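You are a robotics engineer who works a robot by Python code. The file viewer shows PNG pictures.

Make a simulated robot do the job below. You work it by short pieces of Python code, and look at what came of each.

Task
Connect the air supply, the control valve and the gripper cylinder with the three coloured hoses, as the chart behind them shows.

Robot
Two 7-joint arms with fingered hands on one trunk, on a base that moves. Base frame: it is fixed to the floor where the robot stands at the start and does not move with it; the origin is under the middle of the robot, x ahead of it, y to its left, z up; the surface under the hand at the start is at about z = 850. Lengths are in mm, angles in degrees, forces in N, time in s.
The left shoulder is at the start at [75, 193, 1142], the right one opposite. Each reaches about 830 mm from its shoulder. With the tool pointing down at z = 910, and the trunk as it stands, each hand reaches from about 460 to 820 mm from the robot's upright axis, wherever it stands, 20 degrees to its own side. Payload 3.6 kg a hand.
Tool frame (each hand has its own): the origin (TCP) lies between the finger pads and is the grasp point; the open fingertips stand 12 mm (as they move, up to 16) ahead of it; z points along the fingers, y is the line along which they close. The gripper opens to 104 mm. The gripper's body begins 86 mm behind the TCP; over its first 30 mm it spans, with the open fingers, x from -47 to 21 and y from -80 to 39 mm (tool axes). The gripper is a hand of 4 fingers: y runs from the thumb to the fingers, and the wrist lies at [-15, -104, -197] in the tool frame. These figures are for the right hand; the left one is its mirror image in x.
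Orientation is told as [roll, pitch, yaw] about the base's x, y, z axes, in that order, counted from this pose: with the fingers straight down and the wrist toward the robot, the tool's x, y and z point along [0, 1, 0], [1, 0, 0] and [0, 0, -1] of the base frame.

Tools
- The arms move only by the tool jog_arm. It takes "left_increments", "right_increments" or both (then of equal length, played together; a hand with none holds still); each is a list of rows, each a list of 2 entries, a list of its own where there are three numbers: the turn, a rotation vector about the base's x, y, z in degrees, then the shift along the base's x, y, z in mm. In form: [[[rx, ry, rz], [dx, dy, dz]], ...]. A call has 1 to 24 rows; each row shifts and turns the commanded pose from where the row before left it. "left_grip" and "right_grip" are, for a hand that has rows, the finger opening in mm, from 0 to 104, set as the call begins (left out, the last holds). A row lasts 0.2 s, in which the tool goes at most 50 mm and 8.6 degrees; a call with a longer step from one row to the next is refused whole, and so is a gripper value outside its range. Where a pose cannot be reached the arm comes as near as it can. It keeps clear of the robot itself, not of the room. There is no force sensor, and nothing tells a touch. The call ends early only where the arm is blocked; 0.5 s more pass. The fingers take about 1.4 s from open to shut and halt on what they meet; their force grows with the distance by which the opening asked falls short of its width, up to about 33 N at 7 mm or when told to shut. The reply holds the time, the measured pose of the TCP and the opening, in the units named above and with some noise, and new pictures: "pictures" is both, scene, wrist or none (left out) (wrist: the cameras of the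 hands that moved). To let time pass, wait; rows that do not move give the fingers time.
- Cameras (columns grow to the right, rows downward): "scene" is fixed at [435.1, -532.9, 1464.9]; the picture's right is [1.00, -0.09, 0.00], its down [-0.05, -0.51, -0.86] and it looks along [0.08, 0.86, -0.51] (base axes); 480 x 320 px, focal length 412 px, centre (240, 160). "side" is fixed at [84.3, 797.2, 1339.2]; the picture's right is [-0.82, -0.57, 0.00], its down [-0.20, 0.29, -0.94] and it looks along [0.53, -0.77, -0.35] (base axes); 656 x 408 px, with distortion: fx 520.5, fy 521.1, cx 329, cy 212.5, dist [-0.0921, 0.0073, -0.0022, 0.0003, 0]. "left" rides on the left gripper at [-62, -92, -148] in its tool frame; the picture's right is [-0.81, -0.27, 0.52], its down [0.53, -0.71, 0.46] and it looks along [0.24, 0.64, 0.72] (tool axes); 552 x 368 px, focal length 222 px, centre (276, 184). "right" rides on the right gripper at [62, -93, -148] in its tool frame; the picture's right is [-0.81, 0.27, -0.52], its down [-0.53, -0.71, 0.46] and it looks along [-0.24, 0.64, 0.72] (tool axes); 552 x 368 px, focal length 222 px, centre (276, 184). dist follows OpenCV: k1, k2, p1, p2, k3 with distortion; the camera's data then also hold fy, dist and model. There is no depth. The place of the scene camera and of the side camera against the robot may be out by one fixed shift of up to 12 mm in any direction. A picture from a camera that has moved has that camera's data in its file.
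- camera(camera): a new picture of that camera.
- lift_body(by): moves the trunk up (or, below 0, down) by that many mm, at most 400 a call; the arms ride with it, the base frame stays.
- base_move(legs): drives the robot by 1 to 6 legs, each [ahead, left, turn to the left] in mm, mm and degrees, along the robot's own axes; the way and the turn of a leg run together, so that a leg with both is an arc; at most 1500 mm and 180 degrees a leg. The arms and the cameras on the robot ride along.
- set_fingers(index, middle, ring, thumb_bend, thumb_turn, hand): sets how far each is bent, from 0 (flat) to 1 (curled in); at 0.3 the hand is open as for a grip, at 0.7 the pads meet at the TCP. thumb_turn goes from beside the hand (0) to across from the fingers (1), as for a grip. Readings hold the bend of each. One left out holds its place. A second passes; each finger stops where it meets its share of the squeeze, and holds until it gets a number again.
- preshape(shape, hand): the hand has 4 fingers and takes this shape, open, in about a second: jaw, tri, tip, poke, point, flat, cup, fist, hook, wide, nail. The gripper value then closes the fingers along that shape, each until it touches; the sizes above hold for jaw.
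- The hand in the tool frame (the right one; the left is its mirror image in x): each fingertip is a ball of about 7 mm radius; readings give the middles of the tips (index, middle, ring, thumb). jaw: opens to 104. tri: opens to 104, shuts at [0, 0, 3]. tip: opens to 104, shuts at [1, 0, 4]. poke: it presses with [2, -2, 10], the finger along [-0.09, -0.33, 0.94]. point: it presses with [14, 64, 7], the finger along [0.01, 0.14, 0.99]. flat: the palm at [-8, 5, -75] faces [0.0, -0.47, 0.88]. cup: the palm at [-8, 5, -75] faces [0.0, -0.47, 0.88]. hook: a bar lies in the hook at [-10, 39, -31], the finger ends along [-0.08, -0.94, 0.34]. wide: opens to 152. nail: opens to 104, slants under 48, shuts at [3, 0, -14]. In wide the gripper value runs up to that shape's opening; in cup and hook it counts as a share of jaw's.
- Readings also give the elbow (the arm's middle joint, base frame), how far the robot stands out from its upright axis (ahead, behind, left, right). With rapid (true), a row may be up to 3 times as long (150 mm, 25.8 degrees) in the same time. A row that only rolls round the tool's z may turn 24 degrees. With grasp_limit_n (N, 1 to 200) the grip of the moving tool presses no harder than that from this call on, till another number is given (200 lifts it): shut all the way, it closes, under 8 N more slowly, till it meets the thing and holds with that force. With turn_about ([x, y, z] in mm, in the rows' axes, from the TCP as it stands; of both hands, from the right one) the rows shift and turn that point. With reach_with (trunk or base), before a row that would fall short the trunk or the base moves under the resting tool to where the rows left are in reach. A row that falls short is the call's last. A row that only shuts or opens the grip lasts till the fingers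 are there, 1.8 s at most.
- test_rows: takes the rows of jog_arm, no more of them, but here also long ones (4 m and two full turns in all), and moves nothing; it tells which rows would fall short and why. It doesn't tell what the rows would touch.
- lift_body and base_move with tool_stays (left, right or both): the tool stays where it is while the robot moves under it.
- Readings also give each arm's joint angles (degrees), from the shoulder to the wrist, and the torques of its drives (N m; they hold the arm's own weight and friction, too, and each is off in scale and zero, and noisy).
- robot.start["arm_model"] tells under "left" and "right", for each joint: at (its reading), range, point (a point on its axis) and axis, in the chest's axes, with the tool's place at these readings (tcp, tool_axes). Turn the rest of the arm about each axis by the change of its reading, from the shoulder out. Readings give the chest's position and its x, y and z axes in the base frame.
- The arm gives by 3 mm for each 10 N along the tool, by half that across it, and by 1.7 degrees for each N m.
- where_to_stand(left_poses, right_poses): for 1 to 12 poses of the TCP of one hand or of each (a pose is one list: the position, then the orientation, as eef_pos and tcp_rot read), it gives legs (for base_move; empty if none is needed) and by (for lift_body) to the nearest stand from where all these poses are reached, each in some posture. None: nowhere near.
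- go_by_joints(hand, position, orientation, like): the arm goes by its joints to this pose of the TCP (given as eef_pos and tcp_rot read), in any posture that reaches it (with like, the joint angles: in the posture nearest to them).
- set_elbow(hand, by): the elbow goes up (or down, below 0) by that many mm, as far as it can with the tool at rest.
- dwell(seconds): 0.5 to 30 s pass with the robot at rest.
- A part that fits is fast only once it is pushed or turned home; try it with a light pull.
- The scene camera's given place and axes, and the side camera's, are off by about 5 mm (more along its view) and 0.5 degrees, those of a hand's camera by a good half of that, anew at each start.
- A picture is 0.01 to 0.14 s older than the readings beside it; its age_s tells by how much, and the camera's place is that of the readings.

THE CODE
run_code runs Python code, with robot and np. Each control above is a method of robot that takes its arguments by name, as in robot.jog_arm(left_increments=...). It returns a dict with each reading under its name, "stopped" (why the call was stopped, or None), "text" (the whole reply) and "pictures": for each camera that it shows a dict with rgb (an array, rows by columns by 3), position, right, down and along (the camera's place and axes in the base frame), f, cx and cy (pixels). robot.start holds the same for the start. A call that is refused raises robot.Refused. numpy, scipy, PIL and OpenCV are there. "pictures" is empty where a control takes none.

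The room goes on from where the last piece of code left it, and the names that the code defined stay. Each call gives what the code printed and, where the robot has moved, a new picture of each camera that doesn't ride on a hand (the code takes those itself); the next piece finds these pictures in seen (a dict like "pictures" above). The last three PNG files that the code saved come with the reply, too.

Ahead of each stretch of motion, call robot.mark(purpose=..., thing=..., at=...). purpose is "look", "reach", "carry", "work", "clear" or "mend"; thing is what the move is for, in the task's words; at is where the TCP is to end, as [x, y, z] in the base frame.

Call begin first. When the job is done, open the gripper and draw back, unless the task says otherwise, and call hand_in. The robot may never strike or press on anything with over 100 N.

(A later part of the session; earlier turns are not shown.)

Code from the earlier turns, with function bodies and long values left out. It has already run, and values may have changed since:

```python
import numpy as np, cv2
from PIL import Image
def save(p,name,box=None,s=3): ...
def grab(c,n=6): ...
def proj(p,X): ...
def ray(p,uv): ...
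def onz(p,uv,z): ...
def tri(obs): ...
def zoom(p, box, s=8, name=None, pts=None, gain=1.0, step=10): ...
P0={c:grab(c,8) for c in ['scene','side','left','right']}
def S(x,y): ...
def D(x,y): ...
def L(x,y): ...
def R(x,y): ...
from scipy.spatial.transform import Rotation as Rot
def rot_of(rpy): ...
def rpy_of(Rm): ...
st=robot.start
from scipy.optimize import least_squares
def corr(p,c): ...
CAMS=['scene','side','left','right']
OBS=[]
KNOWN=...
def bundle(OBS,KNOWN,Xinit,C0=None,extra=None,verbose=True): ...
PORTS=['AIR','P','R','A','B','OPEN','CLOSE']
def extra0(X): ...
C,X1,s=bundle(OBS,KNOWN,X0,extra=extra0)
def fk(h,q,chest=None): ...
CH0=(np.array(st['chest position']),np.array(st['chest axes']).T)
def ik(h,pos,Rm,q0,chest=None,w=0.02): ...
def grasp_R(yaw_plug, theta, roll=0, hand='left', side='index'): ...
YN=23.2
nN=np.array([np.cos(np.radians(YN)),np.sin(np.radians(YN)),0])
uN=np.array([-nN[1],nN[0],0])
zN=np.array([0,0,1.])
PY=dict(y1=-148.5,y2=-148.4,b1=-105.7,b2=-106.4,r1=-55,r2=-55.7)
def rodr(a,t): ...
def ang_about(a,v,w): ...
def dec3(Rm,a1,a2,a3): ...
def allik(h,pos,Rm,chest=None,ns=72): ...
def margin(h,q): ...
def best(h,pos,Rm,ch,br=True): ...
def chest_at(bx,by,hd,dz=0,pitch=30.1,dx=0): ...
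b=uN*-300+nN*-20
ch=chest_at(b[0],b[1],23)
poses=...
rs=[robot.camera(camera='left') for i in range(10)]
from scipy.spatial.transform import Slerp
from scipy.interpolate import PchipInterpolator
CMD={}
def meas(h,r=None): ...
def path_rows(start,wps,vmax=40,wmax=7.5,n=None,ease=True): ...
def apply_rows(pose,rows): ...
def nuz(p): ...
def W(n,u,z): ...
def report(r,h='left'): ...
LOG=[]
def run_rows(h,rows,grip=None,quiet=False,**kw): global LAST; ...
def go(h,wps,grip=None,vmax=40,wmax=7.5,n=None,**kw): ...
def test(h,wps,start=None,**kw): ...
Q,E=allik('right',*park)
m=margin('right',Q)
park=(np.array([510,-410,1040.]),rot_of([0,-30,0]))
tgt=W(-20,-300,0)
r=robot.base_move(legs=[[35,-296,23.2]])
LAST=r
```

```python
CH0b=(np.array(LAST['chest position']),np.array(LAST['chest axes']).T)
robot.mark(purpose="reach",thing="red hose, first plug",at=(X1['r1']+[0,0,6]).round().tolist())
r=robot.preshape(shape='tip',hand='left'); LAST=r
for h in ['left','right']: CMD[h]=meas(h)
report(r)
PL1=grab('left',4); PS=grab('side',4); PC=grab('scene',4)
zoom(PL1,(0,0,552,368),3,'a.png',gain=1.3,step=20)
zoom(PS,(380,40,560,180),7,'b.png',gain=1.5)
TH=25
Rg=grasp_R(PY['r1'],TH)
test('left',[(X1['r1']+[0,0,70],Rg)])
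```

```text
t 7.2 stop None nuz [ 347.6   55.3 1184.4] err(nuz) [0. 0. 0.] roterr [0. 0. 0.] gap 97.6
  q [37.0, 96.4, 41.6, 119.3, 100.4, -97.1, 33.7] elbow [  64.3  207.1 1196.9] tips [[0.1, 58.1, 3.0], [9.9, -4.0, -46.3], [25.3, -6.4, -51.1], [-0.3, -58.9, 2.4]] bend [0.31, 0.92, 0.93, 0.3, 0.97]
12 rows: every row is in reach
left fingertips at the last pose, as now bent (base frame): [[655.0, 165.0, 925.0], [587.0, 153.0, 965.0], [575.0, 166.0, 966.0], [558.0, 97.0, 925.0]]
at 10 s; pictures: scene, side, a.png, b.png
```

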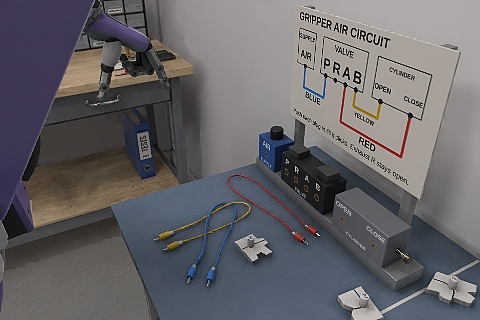

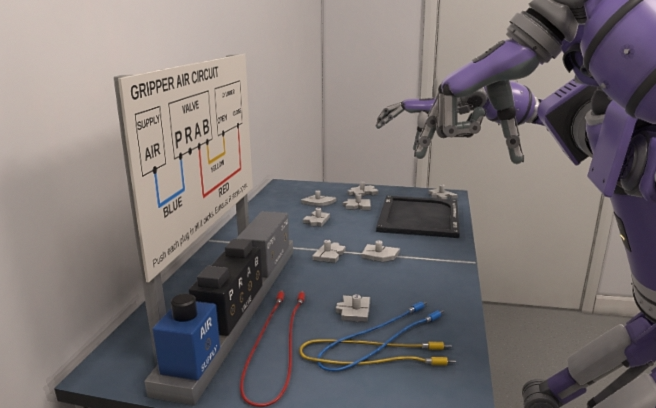

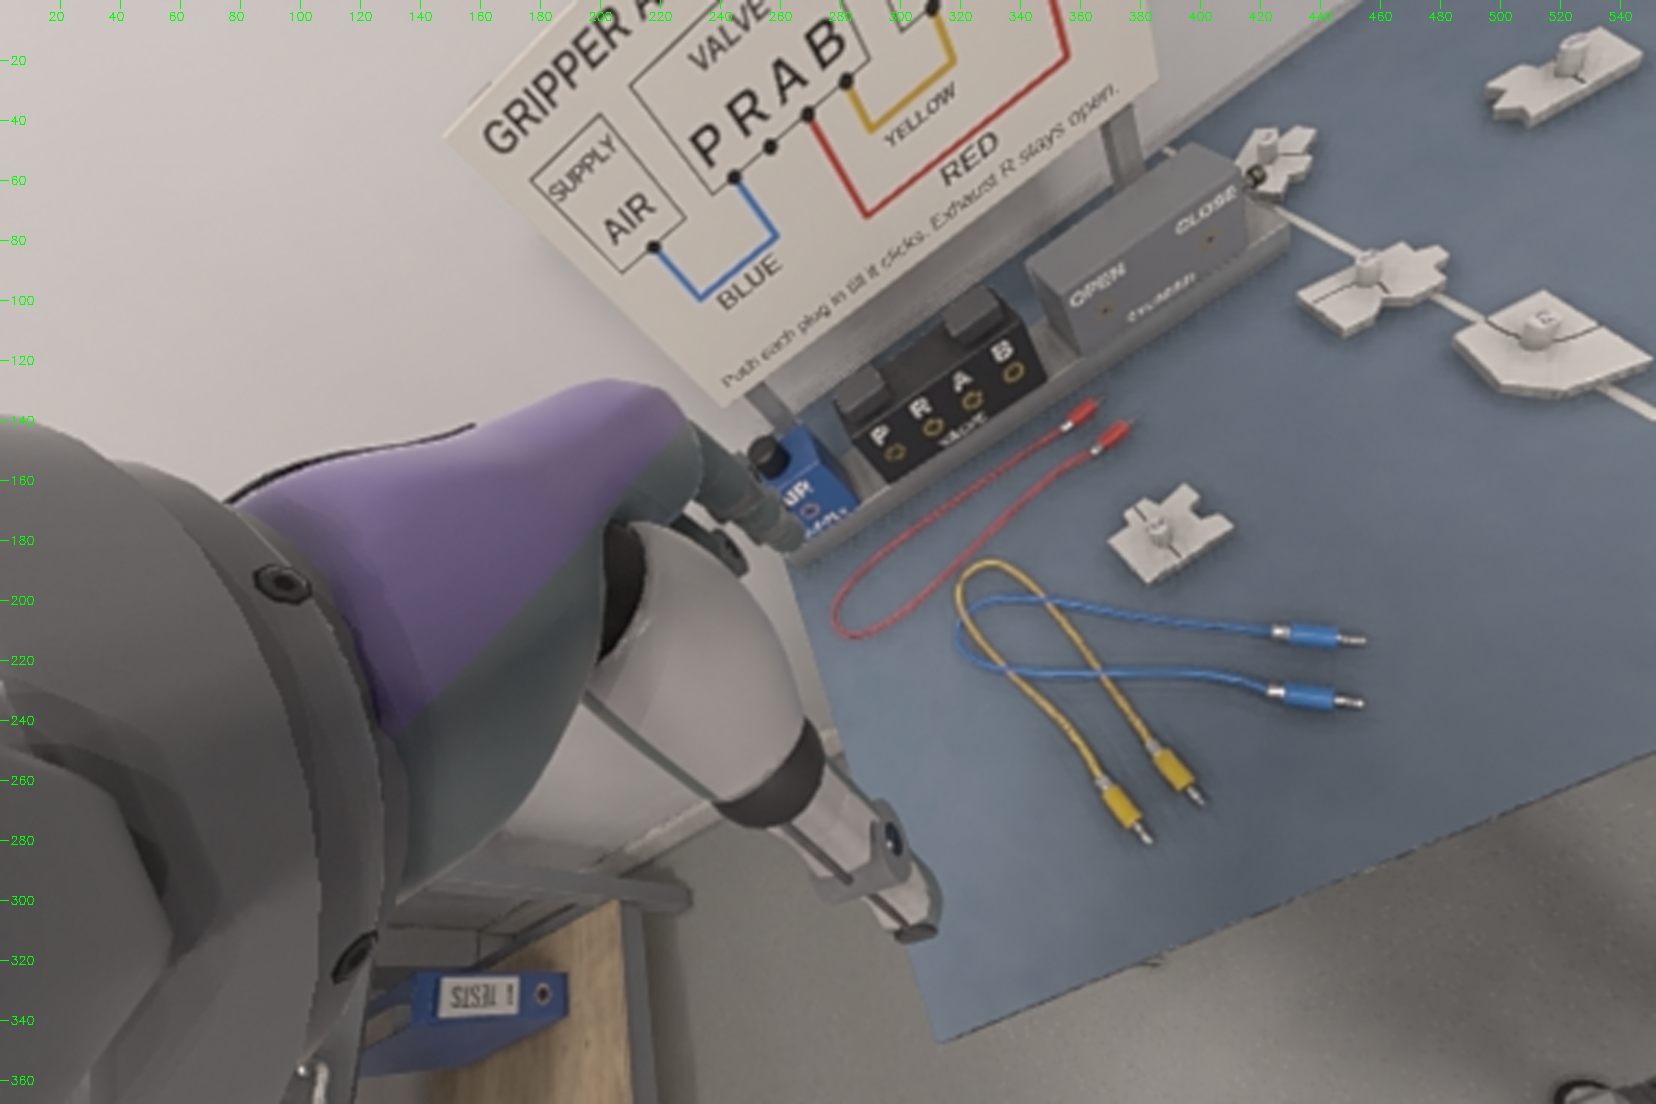

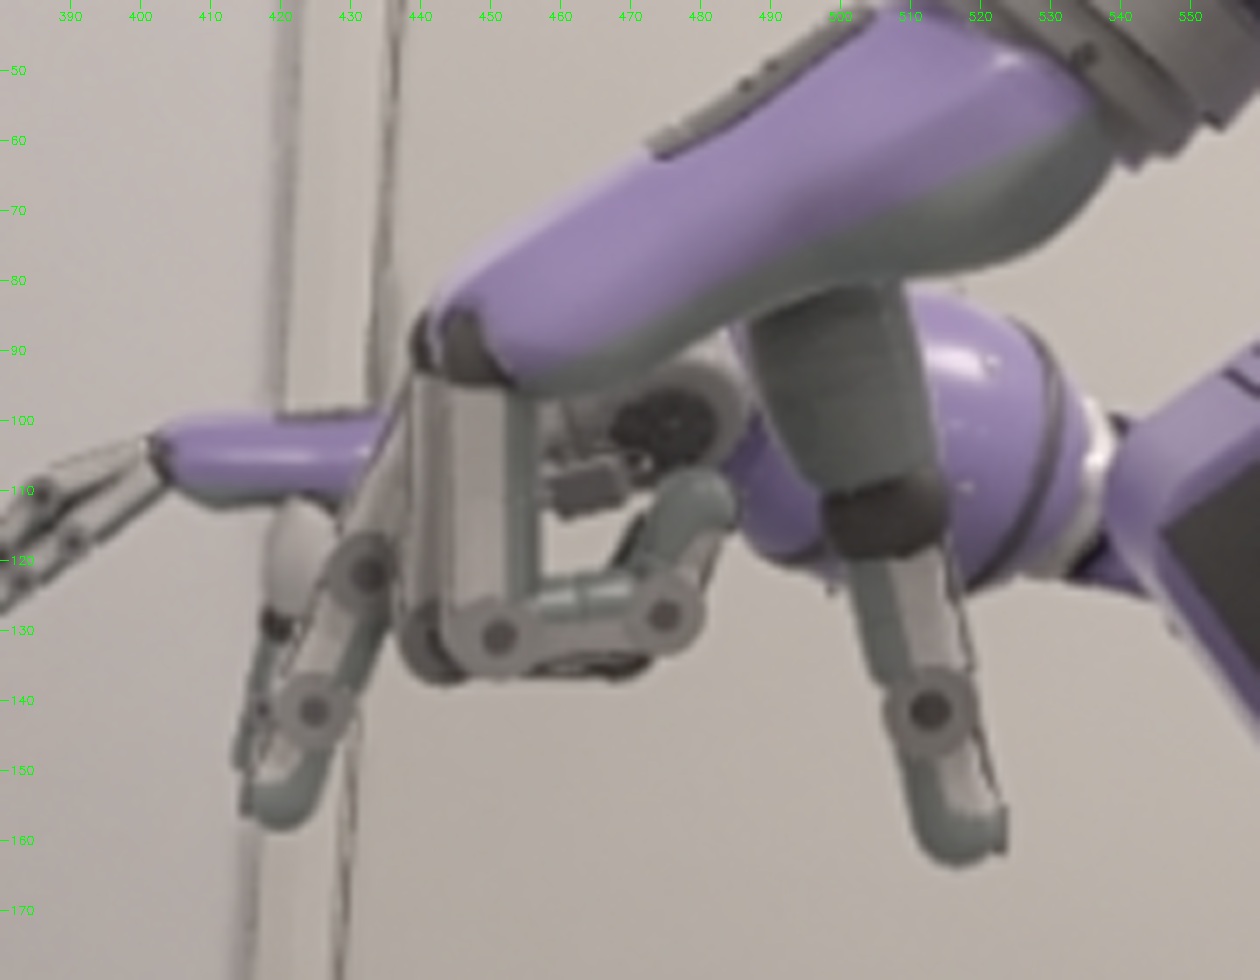

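```python
TH=24
Rg=grasp_R(PY['r1'],TH)
r=go('left',[(X1['r1']+[0,0,50],Rg)],grip=26)
PL2=grab('left',4); PS2=grab('side',4); PC2=grab('scene',4)
q=corr(PL2,C['left'])
zoom(PL2,(0,0,552,368),3,'a.png',gain=1.3,step=20,pts=proj(q,[X1[k] for k in X1]))
print(q['position'],PL2['position'])
zoom(PS2,(220,130,400,330),6,'b.png',gain=1.5)
```

```text
t 15.3 stop None nuz [ 609.5 -118.9  905.4] err(nuz) [-0.8 -0.4 -0.7] roterr [ 0.   0.3 -0. ] gap 27.6
  q [-34.9, 137.8, 41.2, 95.7, 65.2, -23.8, 94.6] elbow [ 280.2   93.9 1224.4] tips [[0.0, 19.6, 4.8], [9.2, -4.1, -47.0], [24.7, -7.3, -55.5], [-0.1, -21.9, 3.1]] bend [0.6, 0.93, 0.95, 0.6, 1.0]
[ 528.3563737    81.5121571  1068.38549349] [ 529.8   82.1 1066.3]
at 15 s; pictures: scene, side, a.png, b.png
```

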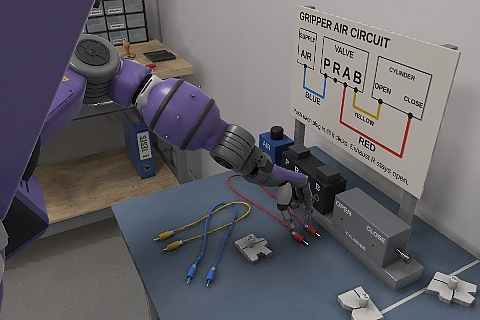

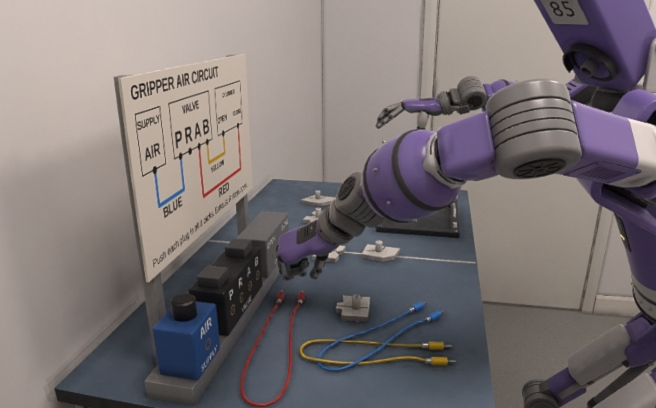

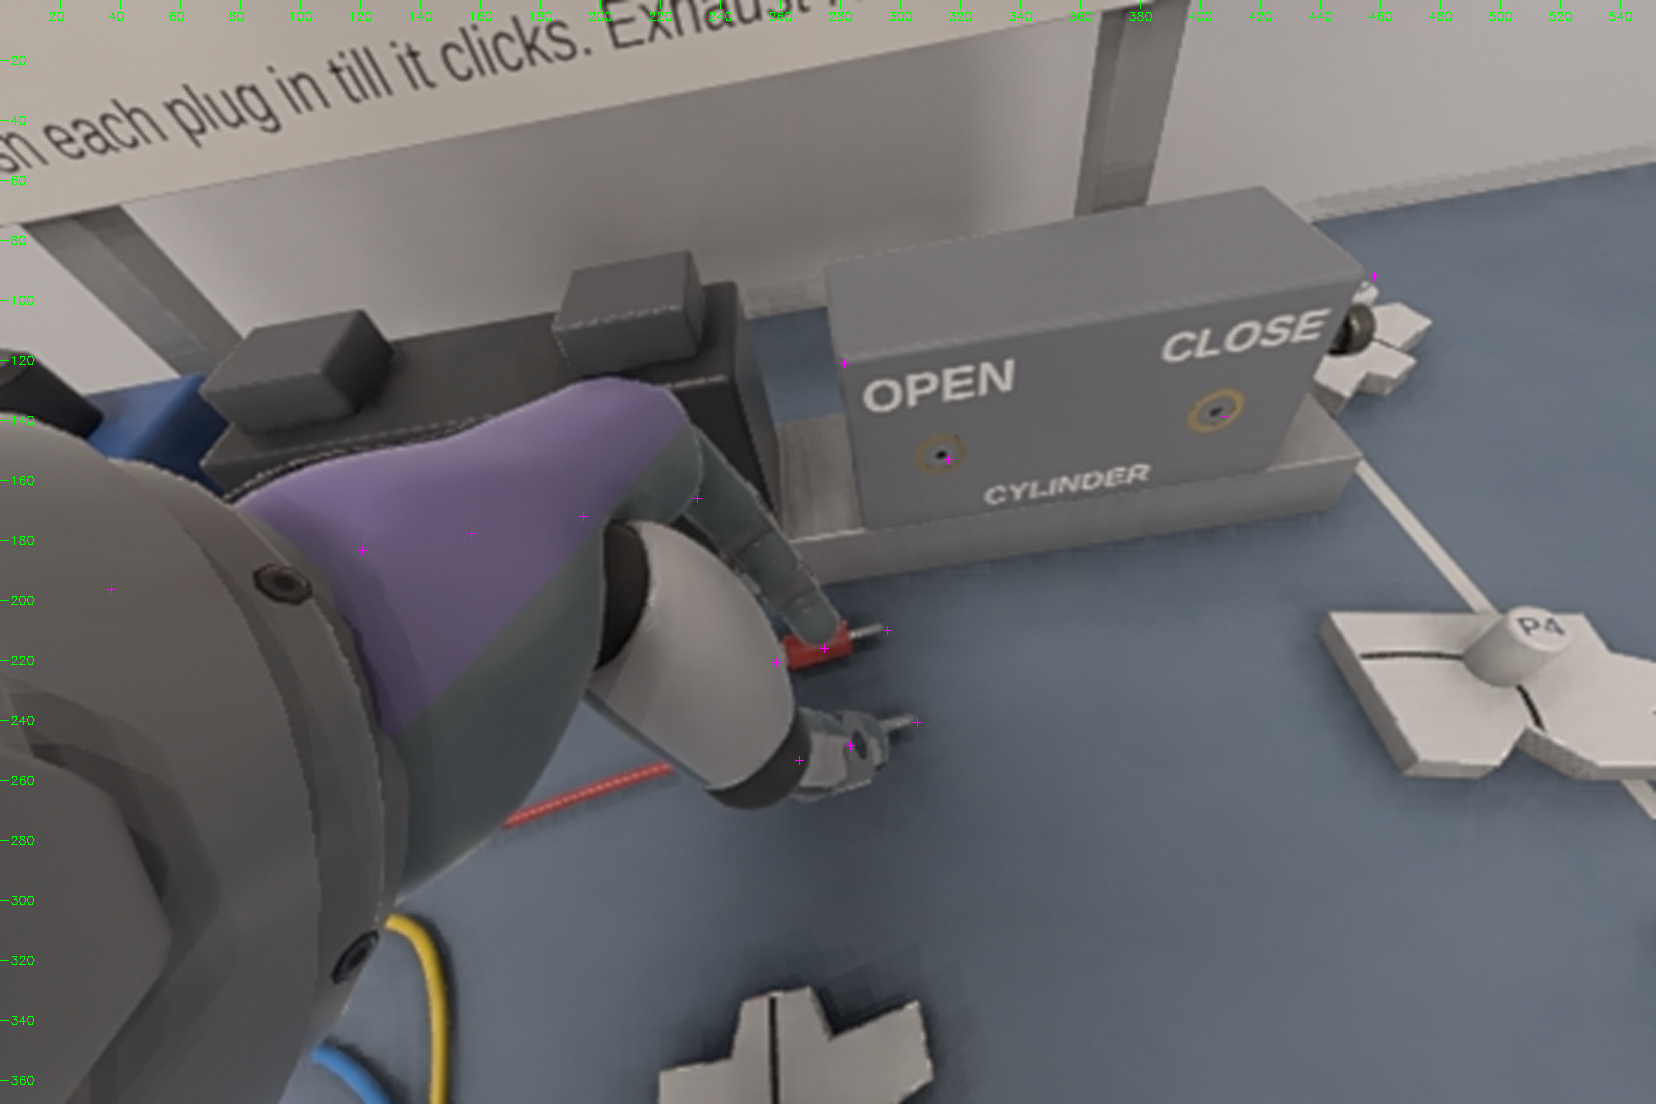

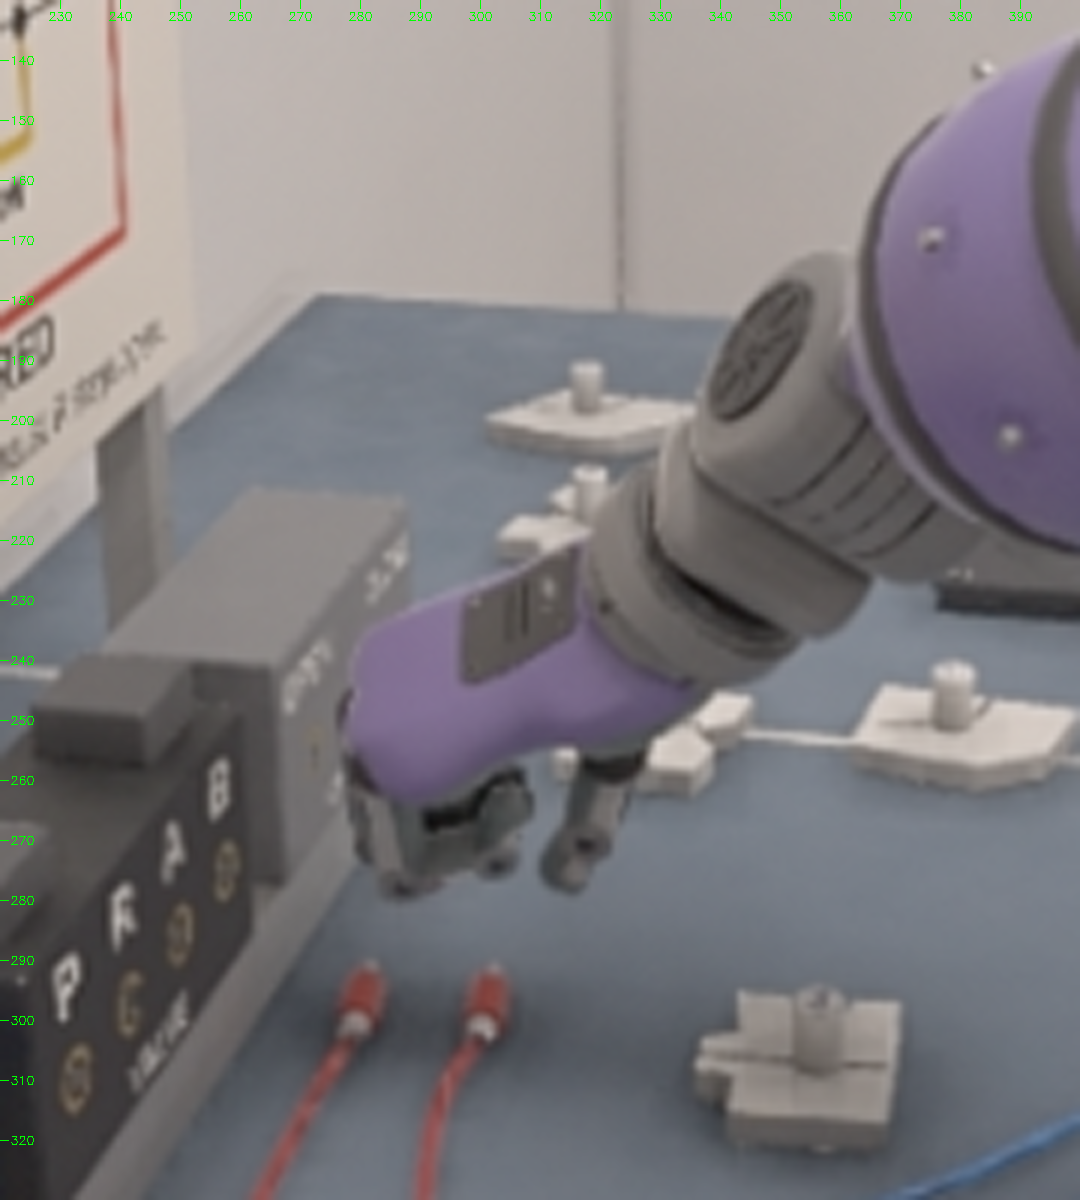

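```python
zoom(PL2,(265,70,465,200),8,'a.png',gain=1.2)
zoom(PL2,(245,190,325,275),14,'b.png',gain=1.4)
zoom(PL1,(255,40,465,290),6,'c.png',gain=1.3)
```

```text
at 15 s; pictures: a.png, b.png, c.png
```

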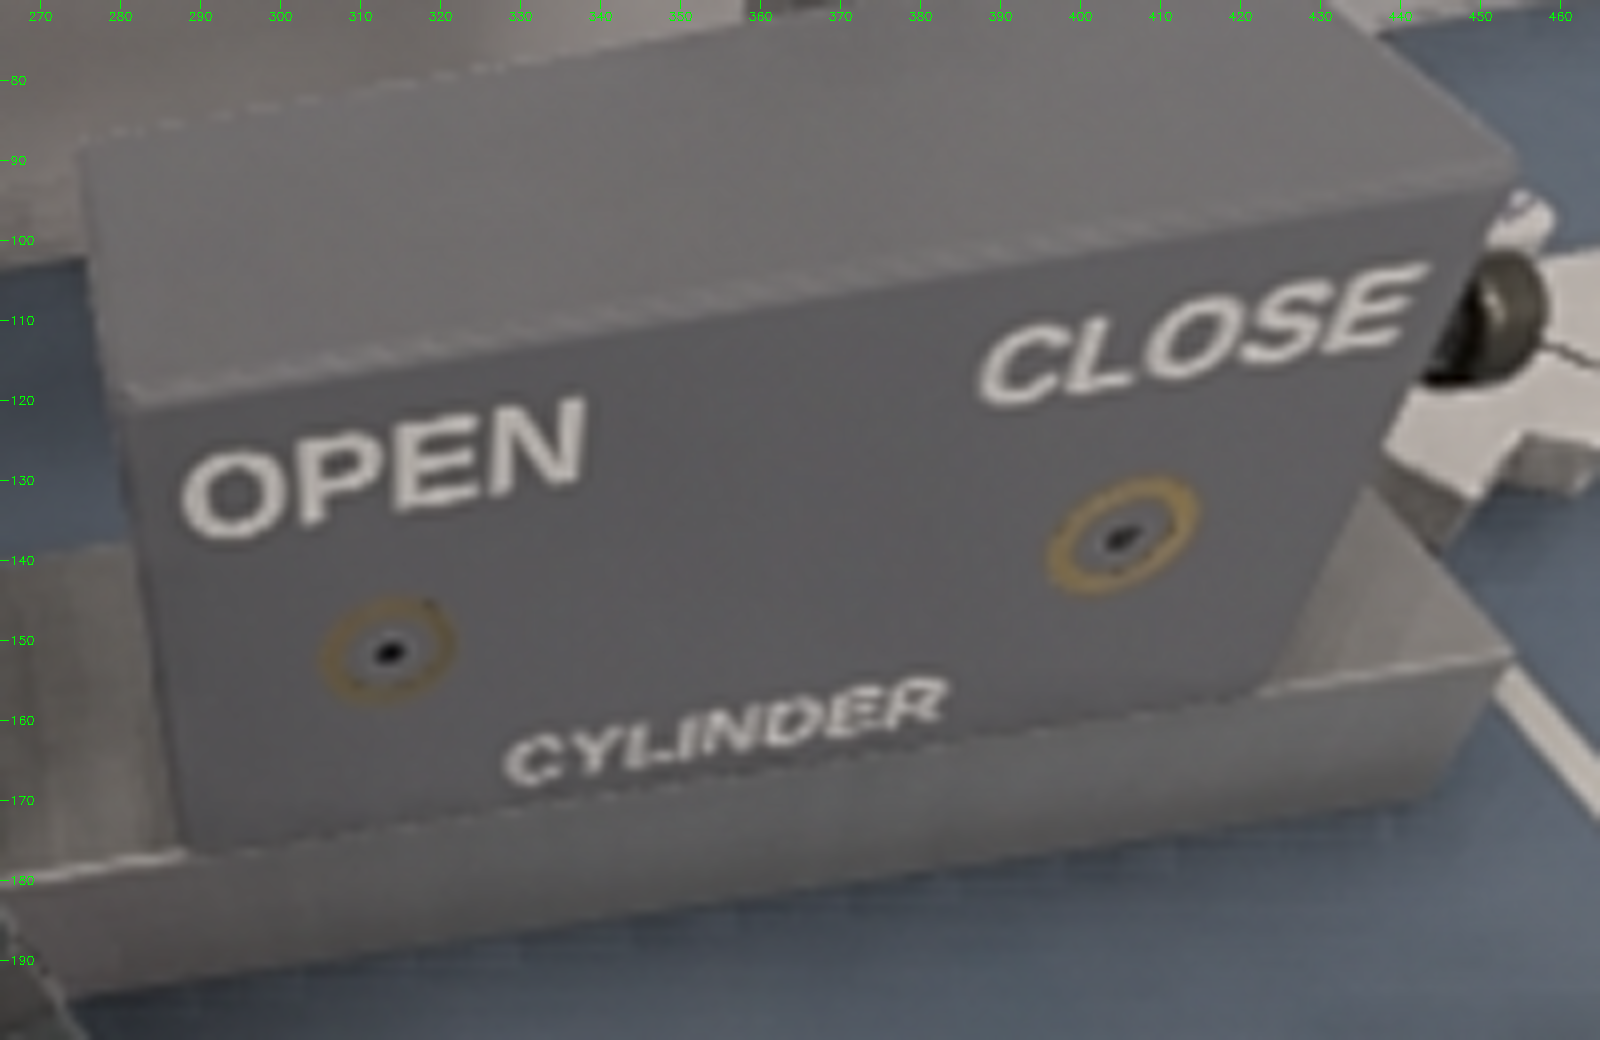

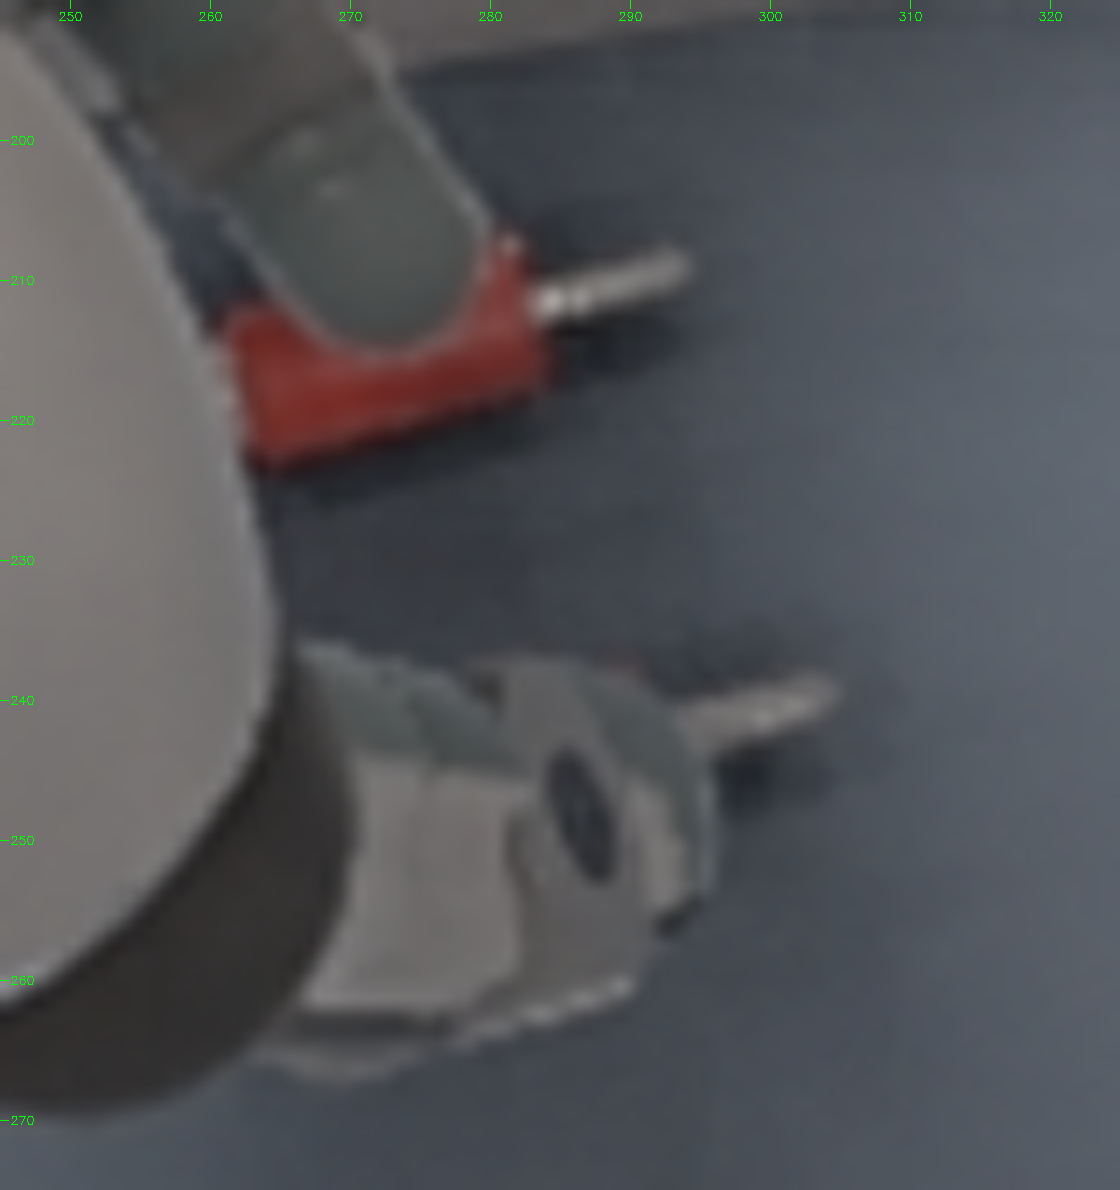

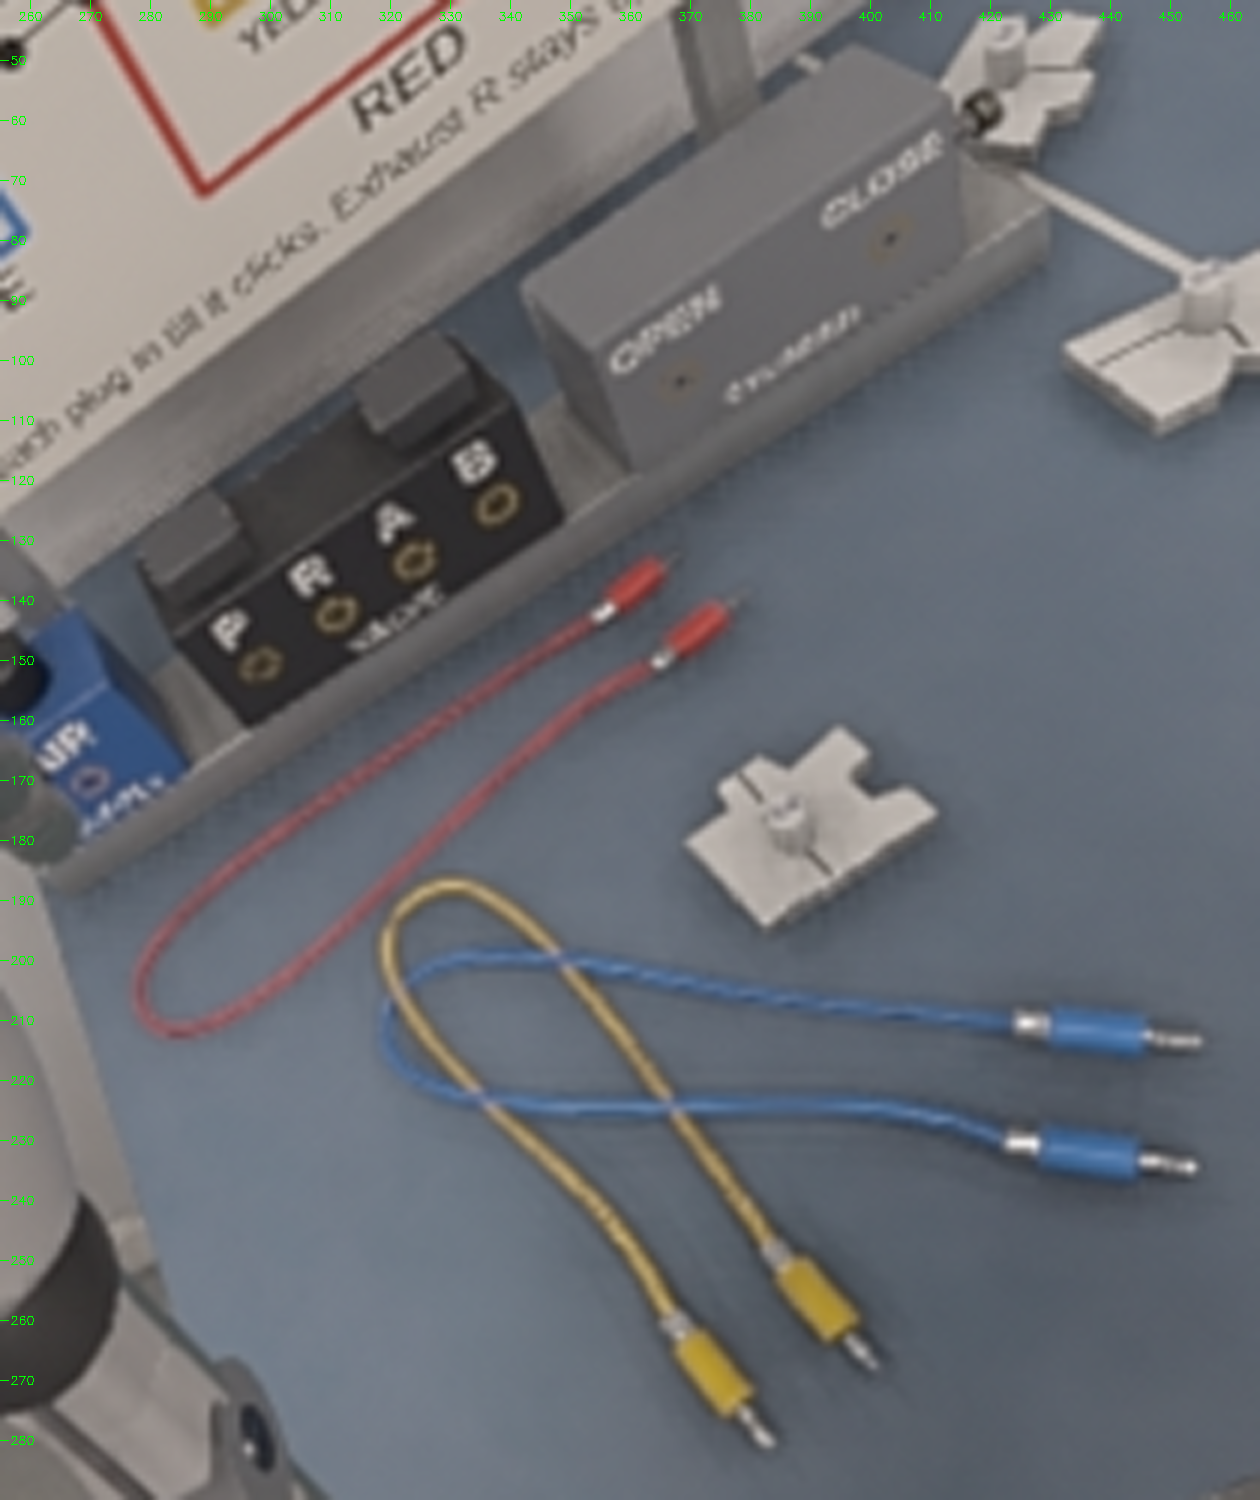

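```python
def Z(box,s): return lambda x,y: np.array([box[0]+x/s,box[1]+y/s])
def add(c,p,d,sig=0.35):
    for k,uv in d.items(): OBS.append((c,p,k,np.array(uv,float),sig*(1.7 if k.endswith('t') or k.startswith('cyl') or k.startswith('red') else 1)))
z=Z((255,40),6)
add('left',PL1,dict(AIR=z(90,781),P=z(261,665),R=z(336,613),A=z(415,560),B=z(497,503),OPEN=z(681,381),CLOSE=z(890,238),r2=z(636,584),r1=z(697,631),r2c=z(603,613),r1c=z(660,660),
  b2=z(1097,1030),b1=z(1088,1153),b2c=z(1030,1023),b1c=z(1021,1142),b2t=z(1203,1042),b1t=z(1197,1167),y1=z(714,1372),y2=z(817,1299),y1c=z(677,1323),y2c=z(777,1253),y1t=z(773,1447),y2t=z(877,1368),knob3=z(783,807),redcorner2=z(204,193)))
z=Z((265,70),8); add('left',PL2,dict(OPEN=z(389,652),CLOSE=z(1122,538),cylTL=z(133,404),cylTR=z(1512,180)),0.25)
z=Z((245,190),14); add('left',PL2,dict(r2=z(388,352),r2t=z(695,262),r1t=z(845,686)),0.3)
pL,RL=meas('left'); tw=pL+np.array(LAST['left_fingertips'])@RL.T
KNOWN.append(('left',PL2,tw[0],z(378,243),0.8))
def bundle2(Xinit,C0,extra=extra0,verbose=True):
    names=sorted(set(o[2] for o in OBS)); idx={k:i for i,k in enumerate(names)}
    pics={}
    for c,p,k,uv,s in OBS: pics.setdefault(id(p),[c,p,[],[],[],[],[],[]]); e=pics[id(p)]; e[2].append(idx[k]); e[3].append(uv); e[4].append(s)
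    for c,p,X,uv,s in KNOWN: pics.setdefault(id(p),[c,p,[],[],[],[],[],[]]); e=pics[id(p)]; e[5].append(X); e[6].append(uv); e[7].append(s)
    hp=[i for i,e in pics.items() if e[0] in('left','right') and len(e[2])]; hi={k:i for i,k in enumerate(hp)}; nh=len(hp)
    x0=np.concatenate([np.concatenate([C0[c] for c in CAMS]),np.zeros(3+6*nh)]+[Xinit[k] for k in names])
    det={}
    def f(x):
        Cc={c:x[6*i:6*i+6] for i,c in enumerate(CAMS)}; sh=x[24:27]; nu=x[27:27+6*nh].reshape(-1,6); Xs=x[27+6*nh:].reshape(-1,3); r=[]
        for i,e in pics.items():
            c,p=e[:2]; q=corr(p,Cc[c])
            if len(e[5]):
                r.append(((proj(q,e[5])-np.array(e[6]))/np.array(e[7])[:,None]).ravel())
            if len(e[2]):
                if i in hi:
                    q=corr(p,Cc[c]+nu[hi[i]]); k=2.5 if (p is P0['left'] or p is P0['right']) else 1
                    r.append(nu[hi[i]]/np.array([.08,.08,.08,.4,.4,.4])/k)
                d=proj(q,Xs[e[2]])-np.array(e[3]); det[i]=(c,[names[j] for j in e[2]],d)
                r.append((d/np.array(e[4])[:,None]).ravel())
        for c in CAMS:
            if c in('scene','side'):
                p=P0[c];M=np.stack([p['right'],p['down'],p['along']],1)
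                r+=[Cc[c][:3]/0.5,(Cc[c][3:]-M.T@sh)/np.array([4,4,8])]
            else: r+=[Cc[c][:3]/0.4,Cc[c][3:]/2.5]
        r+=[sh/7,np.array(extra({k:Xs[i] for k,i in idx.items()}))]
        return np.concatenate(r)
    s=least_squares(f,x0,loss='soft_l1',f_scale=2.0); x=s.x; f(x)
    Cc={c:x[6*i:6*i+6] for i,c in enumerate(CAMS)}; X={k:x[27+6*nh+3*i:30+6*nh+3*i] for k,i in idx.items()}
    cov=np.linalg.inv(s.jac.T@s.jac); sd=np.sqrt(np.diag(cov))
    if verbose:
        print('rms',np.sqrt(np.mean(s.fun**2)).round(2))
        for c in ['left','scene','side']: print(c,Cc[c].round(2),sd[6*CAMS.index(c):6*CAMS.index(c)+6].round(2))
        print('nuis',x[27:27+6*nh].reshape(-1,6).round(2))
        for i,(c,nm,d) in det.items():
            bad=[(n_,dd.round(1).tolist()) for n_,dd in zip(nm,d) if np.abs(dd).max()>0.9]
            if bad: print(c,bad)
        for k in PORTS+['r1','r2','b1','b2','y1','y2']: print(k,nuz(X[k]),sd[27+6*nh+3*idx[k]:30+6*nh+3*idx[k]].round(2))
    return Cc,X
C,X2=bundle2(X1,C)
for k in ['r1t','r2t','b1t','y1t','cylTL','cylTR']: print(k,nuz(X2[k]))
q=corr(PL2,C['left']); z=Z((265,70),8)
for uv in [z(1420,798),z(60,998)]: print('base foot',nuz(onz(q,uv,850)))
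def onn(p,uv,n):
    d=ray(p,uv); return p['position']+d*(n-p['position']@nN)/(d@nN)
nf=X2['CLOSE']@nN
for uv in [z(1420,798),z(60,998),z(1510,655),z(187,855),z(1045,575),z(1202,500),z(319,660),z(459,642),z(375,652),z(404,652)]: print('on face',nuz(onn(q,uv,nf)))
```

```text
rms 0.59
left [-0.05  0.21 -0.1   1.    0.8  -4.07] [0.14 0.14 0.14 0.78 0.75 0.97]
scene [ -0.61  -0.46   0.21 -10.66   2.72   6.29] [0.12 0.13 0.11 1.78 1.55 1.84]
side [ 0.02 -0.34  0.08  6.26 -2.77 -0.78] [0.1  0.12 0.12 1.55 1.27 1.83]
nuis [[ 0.02 -0.13  0.07  0.18 -0.28  1.01]
 [-0.01 -0.11  0.   -0.69 -0.3  -0.04]
 [-0.01 -0.   -0.03 -0.04  0.07 -0.35]
 [-0.01  0.02  0.01 -0.    0.11 -0.03]]
side [('r1', [0.3, 0.9]), ('redcorner', [0.0, -1.3])]
right [('cylTL', [0.8, 1.1]), ('redcorner2', [-0.9, 0.7])]
AIR [680.2 135.7 913.4] [0.97 0.94 0.91]
P [680.4  41.3 913.4] [0.93 0.86 0.91]
R [680.4   1.6 913.4] [0.93 0.85 0.91]
A [680.4 -38.5 913.4] [0.94 0.84 0.91]
B [680.4 -78.7 913.4] [0.95 0.84 0.91]
OPEN [ 680.6 -163.5  913.4] [0.97 0.79 0.91]
CLOSE [ 680.6 -253.7  913.4] [1.13 0.89 0.91]
r1 [ 611.1 -117.2  856.4] [1.   0.84 1.05]
r2 [ 649.5 -111.2  856.4] [0.96 0.81 1.04]
b1 [367.  -99.6 856.5] [0.79 0.85 1.05]
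b2 [ 397.2 -124.6  856.5] [0.81 0.82 1.05]
y1 [357.3  29.5 856.2] [0.8  0.9  1.04]
y2 [363.1  -9.6 856.3] [0.78 0.85 1.03]
r1t [ 616.  -142.3  855.5]
r2t [ 654.4 -136.4  855.2]
b1t [ 351.5 -119.6  855.3]
y1t [332.7  25.3 855.6]
cylTL [ 683.  -135.7  954.1]
cylTR [ 681.3 -281.1  954.9]
base foot [ 683.2 -317.1  850. ]
base foot [ 682.8 -112.   850. ]
on face [ 680.6 -314.3  853.3]
on face [ 680.6 -112.3  852.8]
on face [ 680.6 -314.   881.7]
on face [ 680.6 -134.7  881.3]
on face [ 680.6 -245.3  909.6]
on face [ 680.6 -261.6  917.9]
on face [ 680.6 -154.6  914.3]
on face [ 680.6 -172.2  913.6]
on face [ 680.6 -161.6  914.1]
on face [ 680.6 -165.3  913.4]
at 15 s; pictures: none, as the robot has not moved
```

```python
PIN=np.array([0,-1.0,4.0])
def dvec(yaw): return np.array([np.cos(np.radians(yaw)),np.sin(np.radians(yaw)),0])
def pick_pose(c,yaw,zc=857.5,back=1.5,roll=0,th=None):
    Rg=grasp_R(yaw,TH if th is None else th,roll); p=np.array([c[0],c[1],zc])-back*dvec(yaw)
    return p-Rg@PIN,Rg
def tipsw(r=None):
    r=r or LAST; p,Rm=meas('left',r); return p+np.array(r['left_fingertips'])@Rm.T
v=X2['r1t']-X2['r1c']; yaw=np.degrees(np.arctan2(v[1],v[0])); print(yaw)
pp=pick_pose(X2['r1'],yaw,zc=858.0)
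r=go('left',[pp],grip=21,vmax=12)
print([nuz(t) for t in tipsw()[[0,3]]], r['left_joint torques'])
PL3=grab('left',4); PS3=grab('side',4); PC3=grab('scene',4)
zoom(PL3,(235,170,335,280),10,'a.png',gain=1.5)
a=zoom(PS3,(270,260,340,320),10,gain=1.5); b=zoom(PC3,(265,200,335,260),10,gain=1.5); Image.fromarray(np.hstack([a,b])).save('b.png')
```

```text
-56.360854296212494
t 16.7 stop None nuz [ 611.6 -112.2  862.3] err(nuz) [0.1 1.7 0.6] roterr [0.1 0.2 0.5] gap 22.0
  q [-42.2, 137.6, 42.9, 92.2, 57.9, -20.7, 97.6] elbow [ 289.3   92.1 1193.3] tips [[0.0, 16.6, 4.0], [9.2, -4.1, -47.0], [24.7, -7.3, -55.5], [-0.5, -17.5, 2.9]] bend [0.62, 0.93, 0.95, 0.62, 1.0]
[array([ 628.2, -110.7,  858.6]), array([ 594.8, -117.1,  859.9])] [15.31, 2.52, 5.96, -2.37, -0.21, 0.26, -0.22]
at 17 s; pictures: scene, side, a.png, b.png
```

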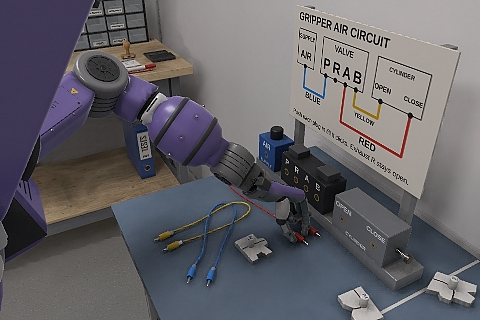

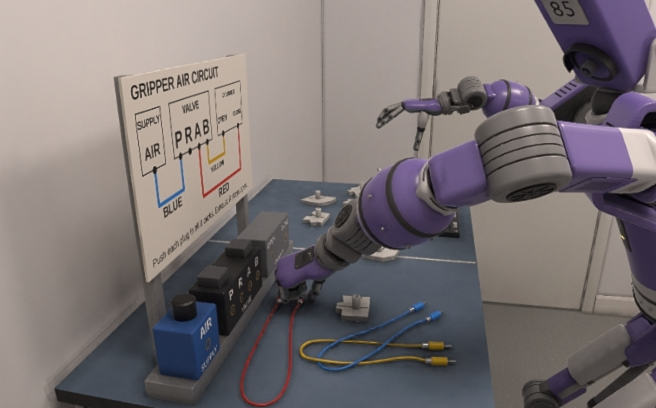

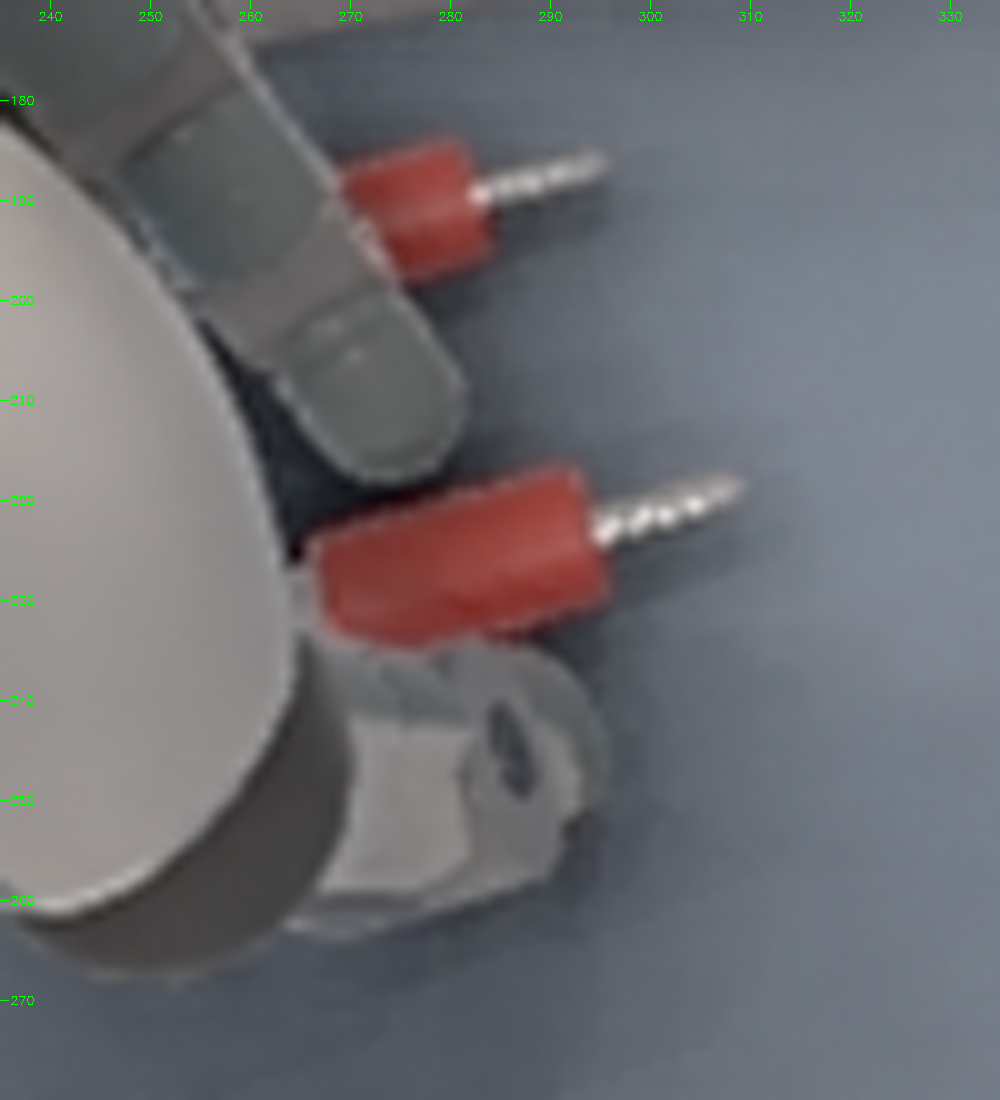

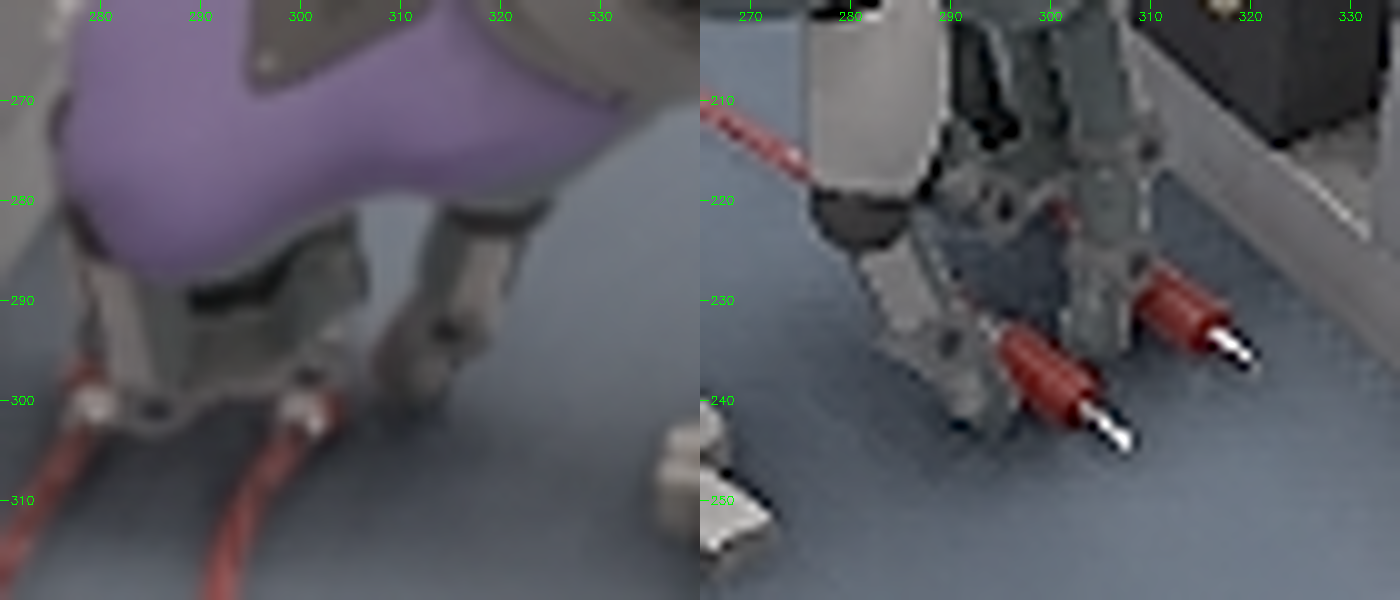

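```python
def camM(p): 
    M=np.stack([p['right'],p['down'],p['along']],1); U,_,Vt=np.linalg.svd(M); return U@Vt
for p,r_ in [(P0['left'],st),(PL2,LOG[-2]),(PL3,LOG[-1])]:
    t,Rm=meas('left',r_); print((Rm.T@(p['position']-t)).round(2),(Rm.T@camM(p)).round(4).tolist())
r=robot.camera(camera='left'); print(r['text'],r['taken'])
z=Z((235,170),10)
q=corr(PL3,C['left'])
for nm,uv in [('front',z(592,532)),('rear',z(318,600)),('tip',z(745,483)),('r2front',z(478,196)),('r2tip',z(608,162))]:
    X=onz(q,uv,856.4); t,Rm=meas('left'); print(nm,nuz(X),(Rm.T@(X-t)).round(1))
```

```text
[ -61.04  -91.76 -147.95] [[-0.812, 0.531, 0.2423], [-0.274, -0.7133, 0.6451], [0.5153, 0.4574, 0.7247]]
[ -60.93  -92.09 -148.47] [[-0.8111, 0.5317, 0.2438], [-0.2738, -0.7135, 0.645], [0.5169, 0.4564, 0.7242]]
[ -61.4   -92.59 -147.77] [[-0.8119, 0.5321, 0.24], [-0.2772, -0.7133, 0.6437], [0.5137, 0.4561, 0.7267]]
taken 
front [ 612.4 -128.7  856.4] [-12.5  -2.4  12. ]
rear [ 609.9 -104.6  856.4] [ 9.5 -0.3  2.2]
tip [ 614.8 -142.3  856.4] [-25.2  -2.6  17.6]
r2front [ 650.6 -123.2  856.4] [-14.2  36.2  12.6]
r2tip [ 652.2 -136.1  856.4] [-26.1  35.3  17.9]
at 17 s; pictures: none, as the robot has not moved
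```

```python
d=dvec(yaw)
r=run_rows('left',[[[0,0,0],(d*0.8+[0,0,-2.2]).tolist()]])
print([nuz(t) for t in tipsw()[[0,3]]], r['left_joint torques'])
r=run_rows('left',[[[0,0,0],[0,0,0]]],grip=0,grasp_limit_n=15)
print([nuz(t) for t in tipsw()[[0,3]]], r['left_joint torques'])
PL4=grab('left',4); PC4=grab('scene',4)
zoom(PL4,(235,170,335,280),10,'a.png',gain=1.5)
zoom(PC4,(265,200,335,260),10,'b.png',gain=1.5)
```

```text
t 17.4 stop None nuz [ 609.7 -112.9  861.3] err(nuz) [-2.   1.8  1.8] roterr [-0.   0.1 -0. ] gap 23.0
  q [-42.2, 137.6, 42.7, 92.2, 57.9, -20.3, 97.3] elbow [ 289.5   91.8 1195.5] tips [[0.0, 16.6, 4.0], [9.2, -4.1, -47.0], [24.7, -7.3, -55.5], [-0.8, -17.8, 2.4]] bend [0.62, 0.93, 0.95, 0.61, 1.0]
[array([ 626.3, -111.5,  857.6]), array([ 592.5, -117.8,  859.5])] [12.58, 2.93, 4.24, -1.73, -0.07, 0.21, -0.35]
t 18.9 stop None nuz [ 611.7 -114.3  862.5] err(nuz) [0.  0.4 3. ] roterr [-0.1 -0.  -0.1] gap 5.7
  q [-42.3, 137.8, 42.7, 92.0, 58.0, -20.1, 97.2] elbow [ 288.6   90.6 1195.2] tips [[-2.6, 7.8, 4.5], [9.3, -4.4, -52.9], [24.4, -6.5, -59.9], [-0.9, -11.8, 2.6]] bend [0.69, 0.96, 0.98, 0.67, 1.0]
[array([ 620.2, -117.1,  859.5]), array([ 600.5, -118.3,  860.5])] [12.44, 2.06, 4.42, -2.04, -0.24, -0.05, -0.22]
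at 19 s; pictures: scene, side, a.png, b.png
```

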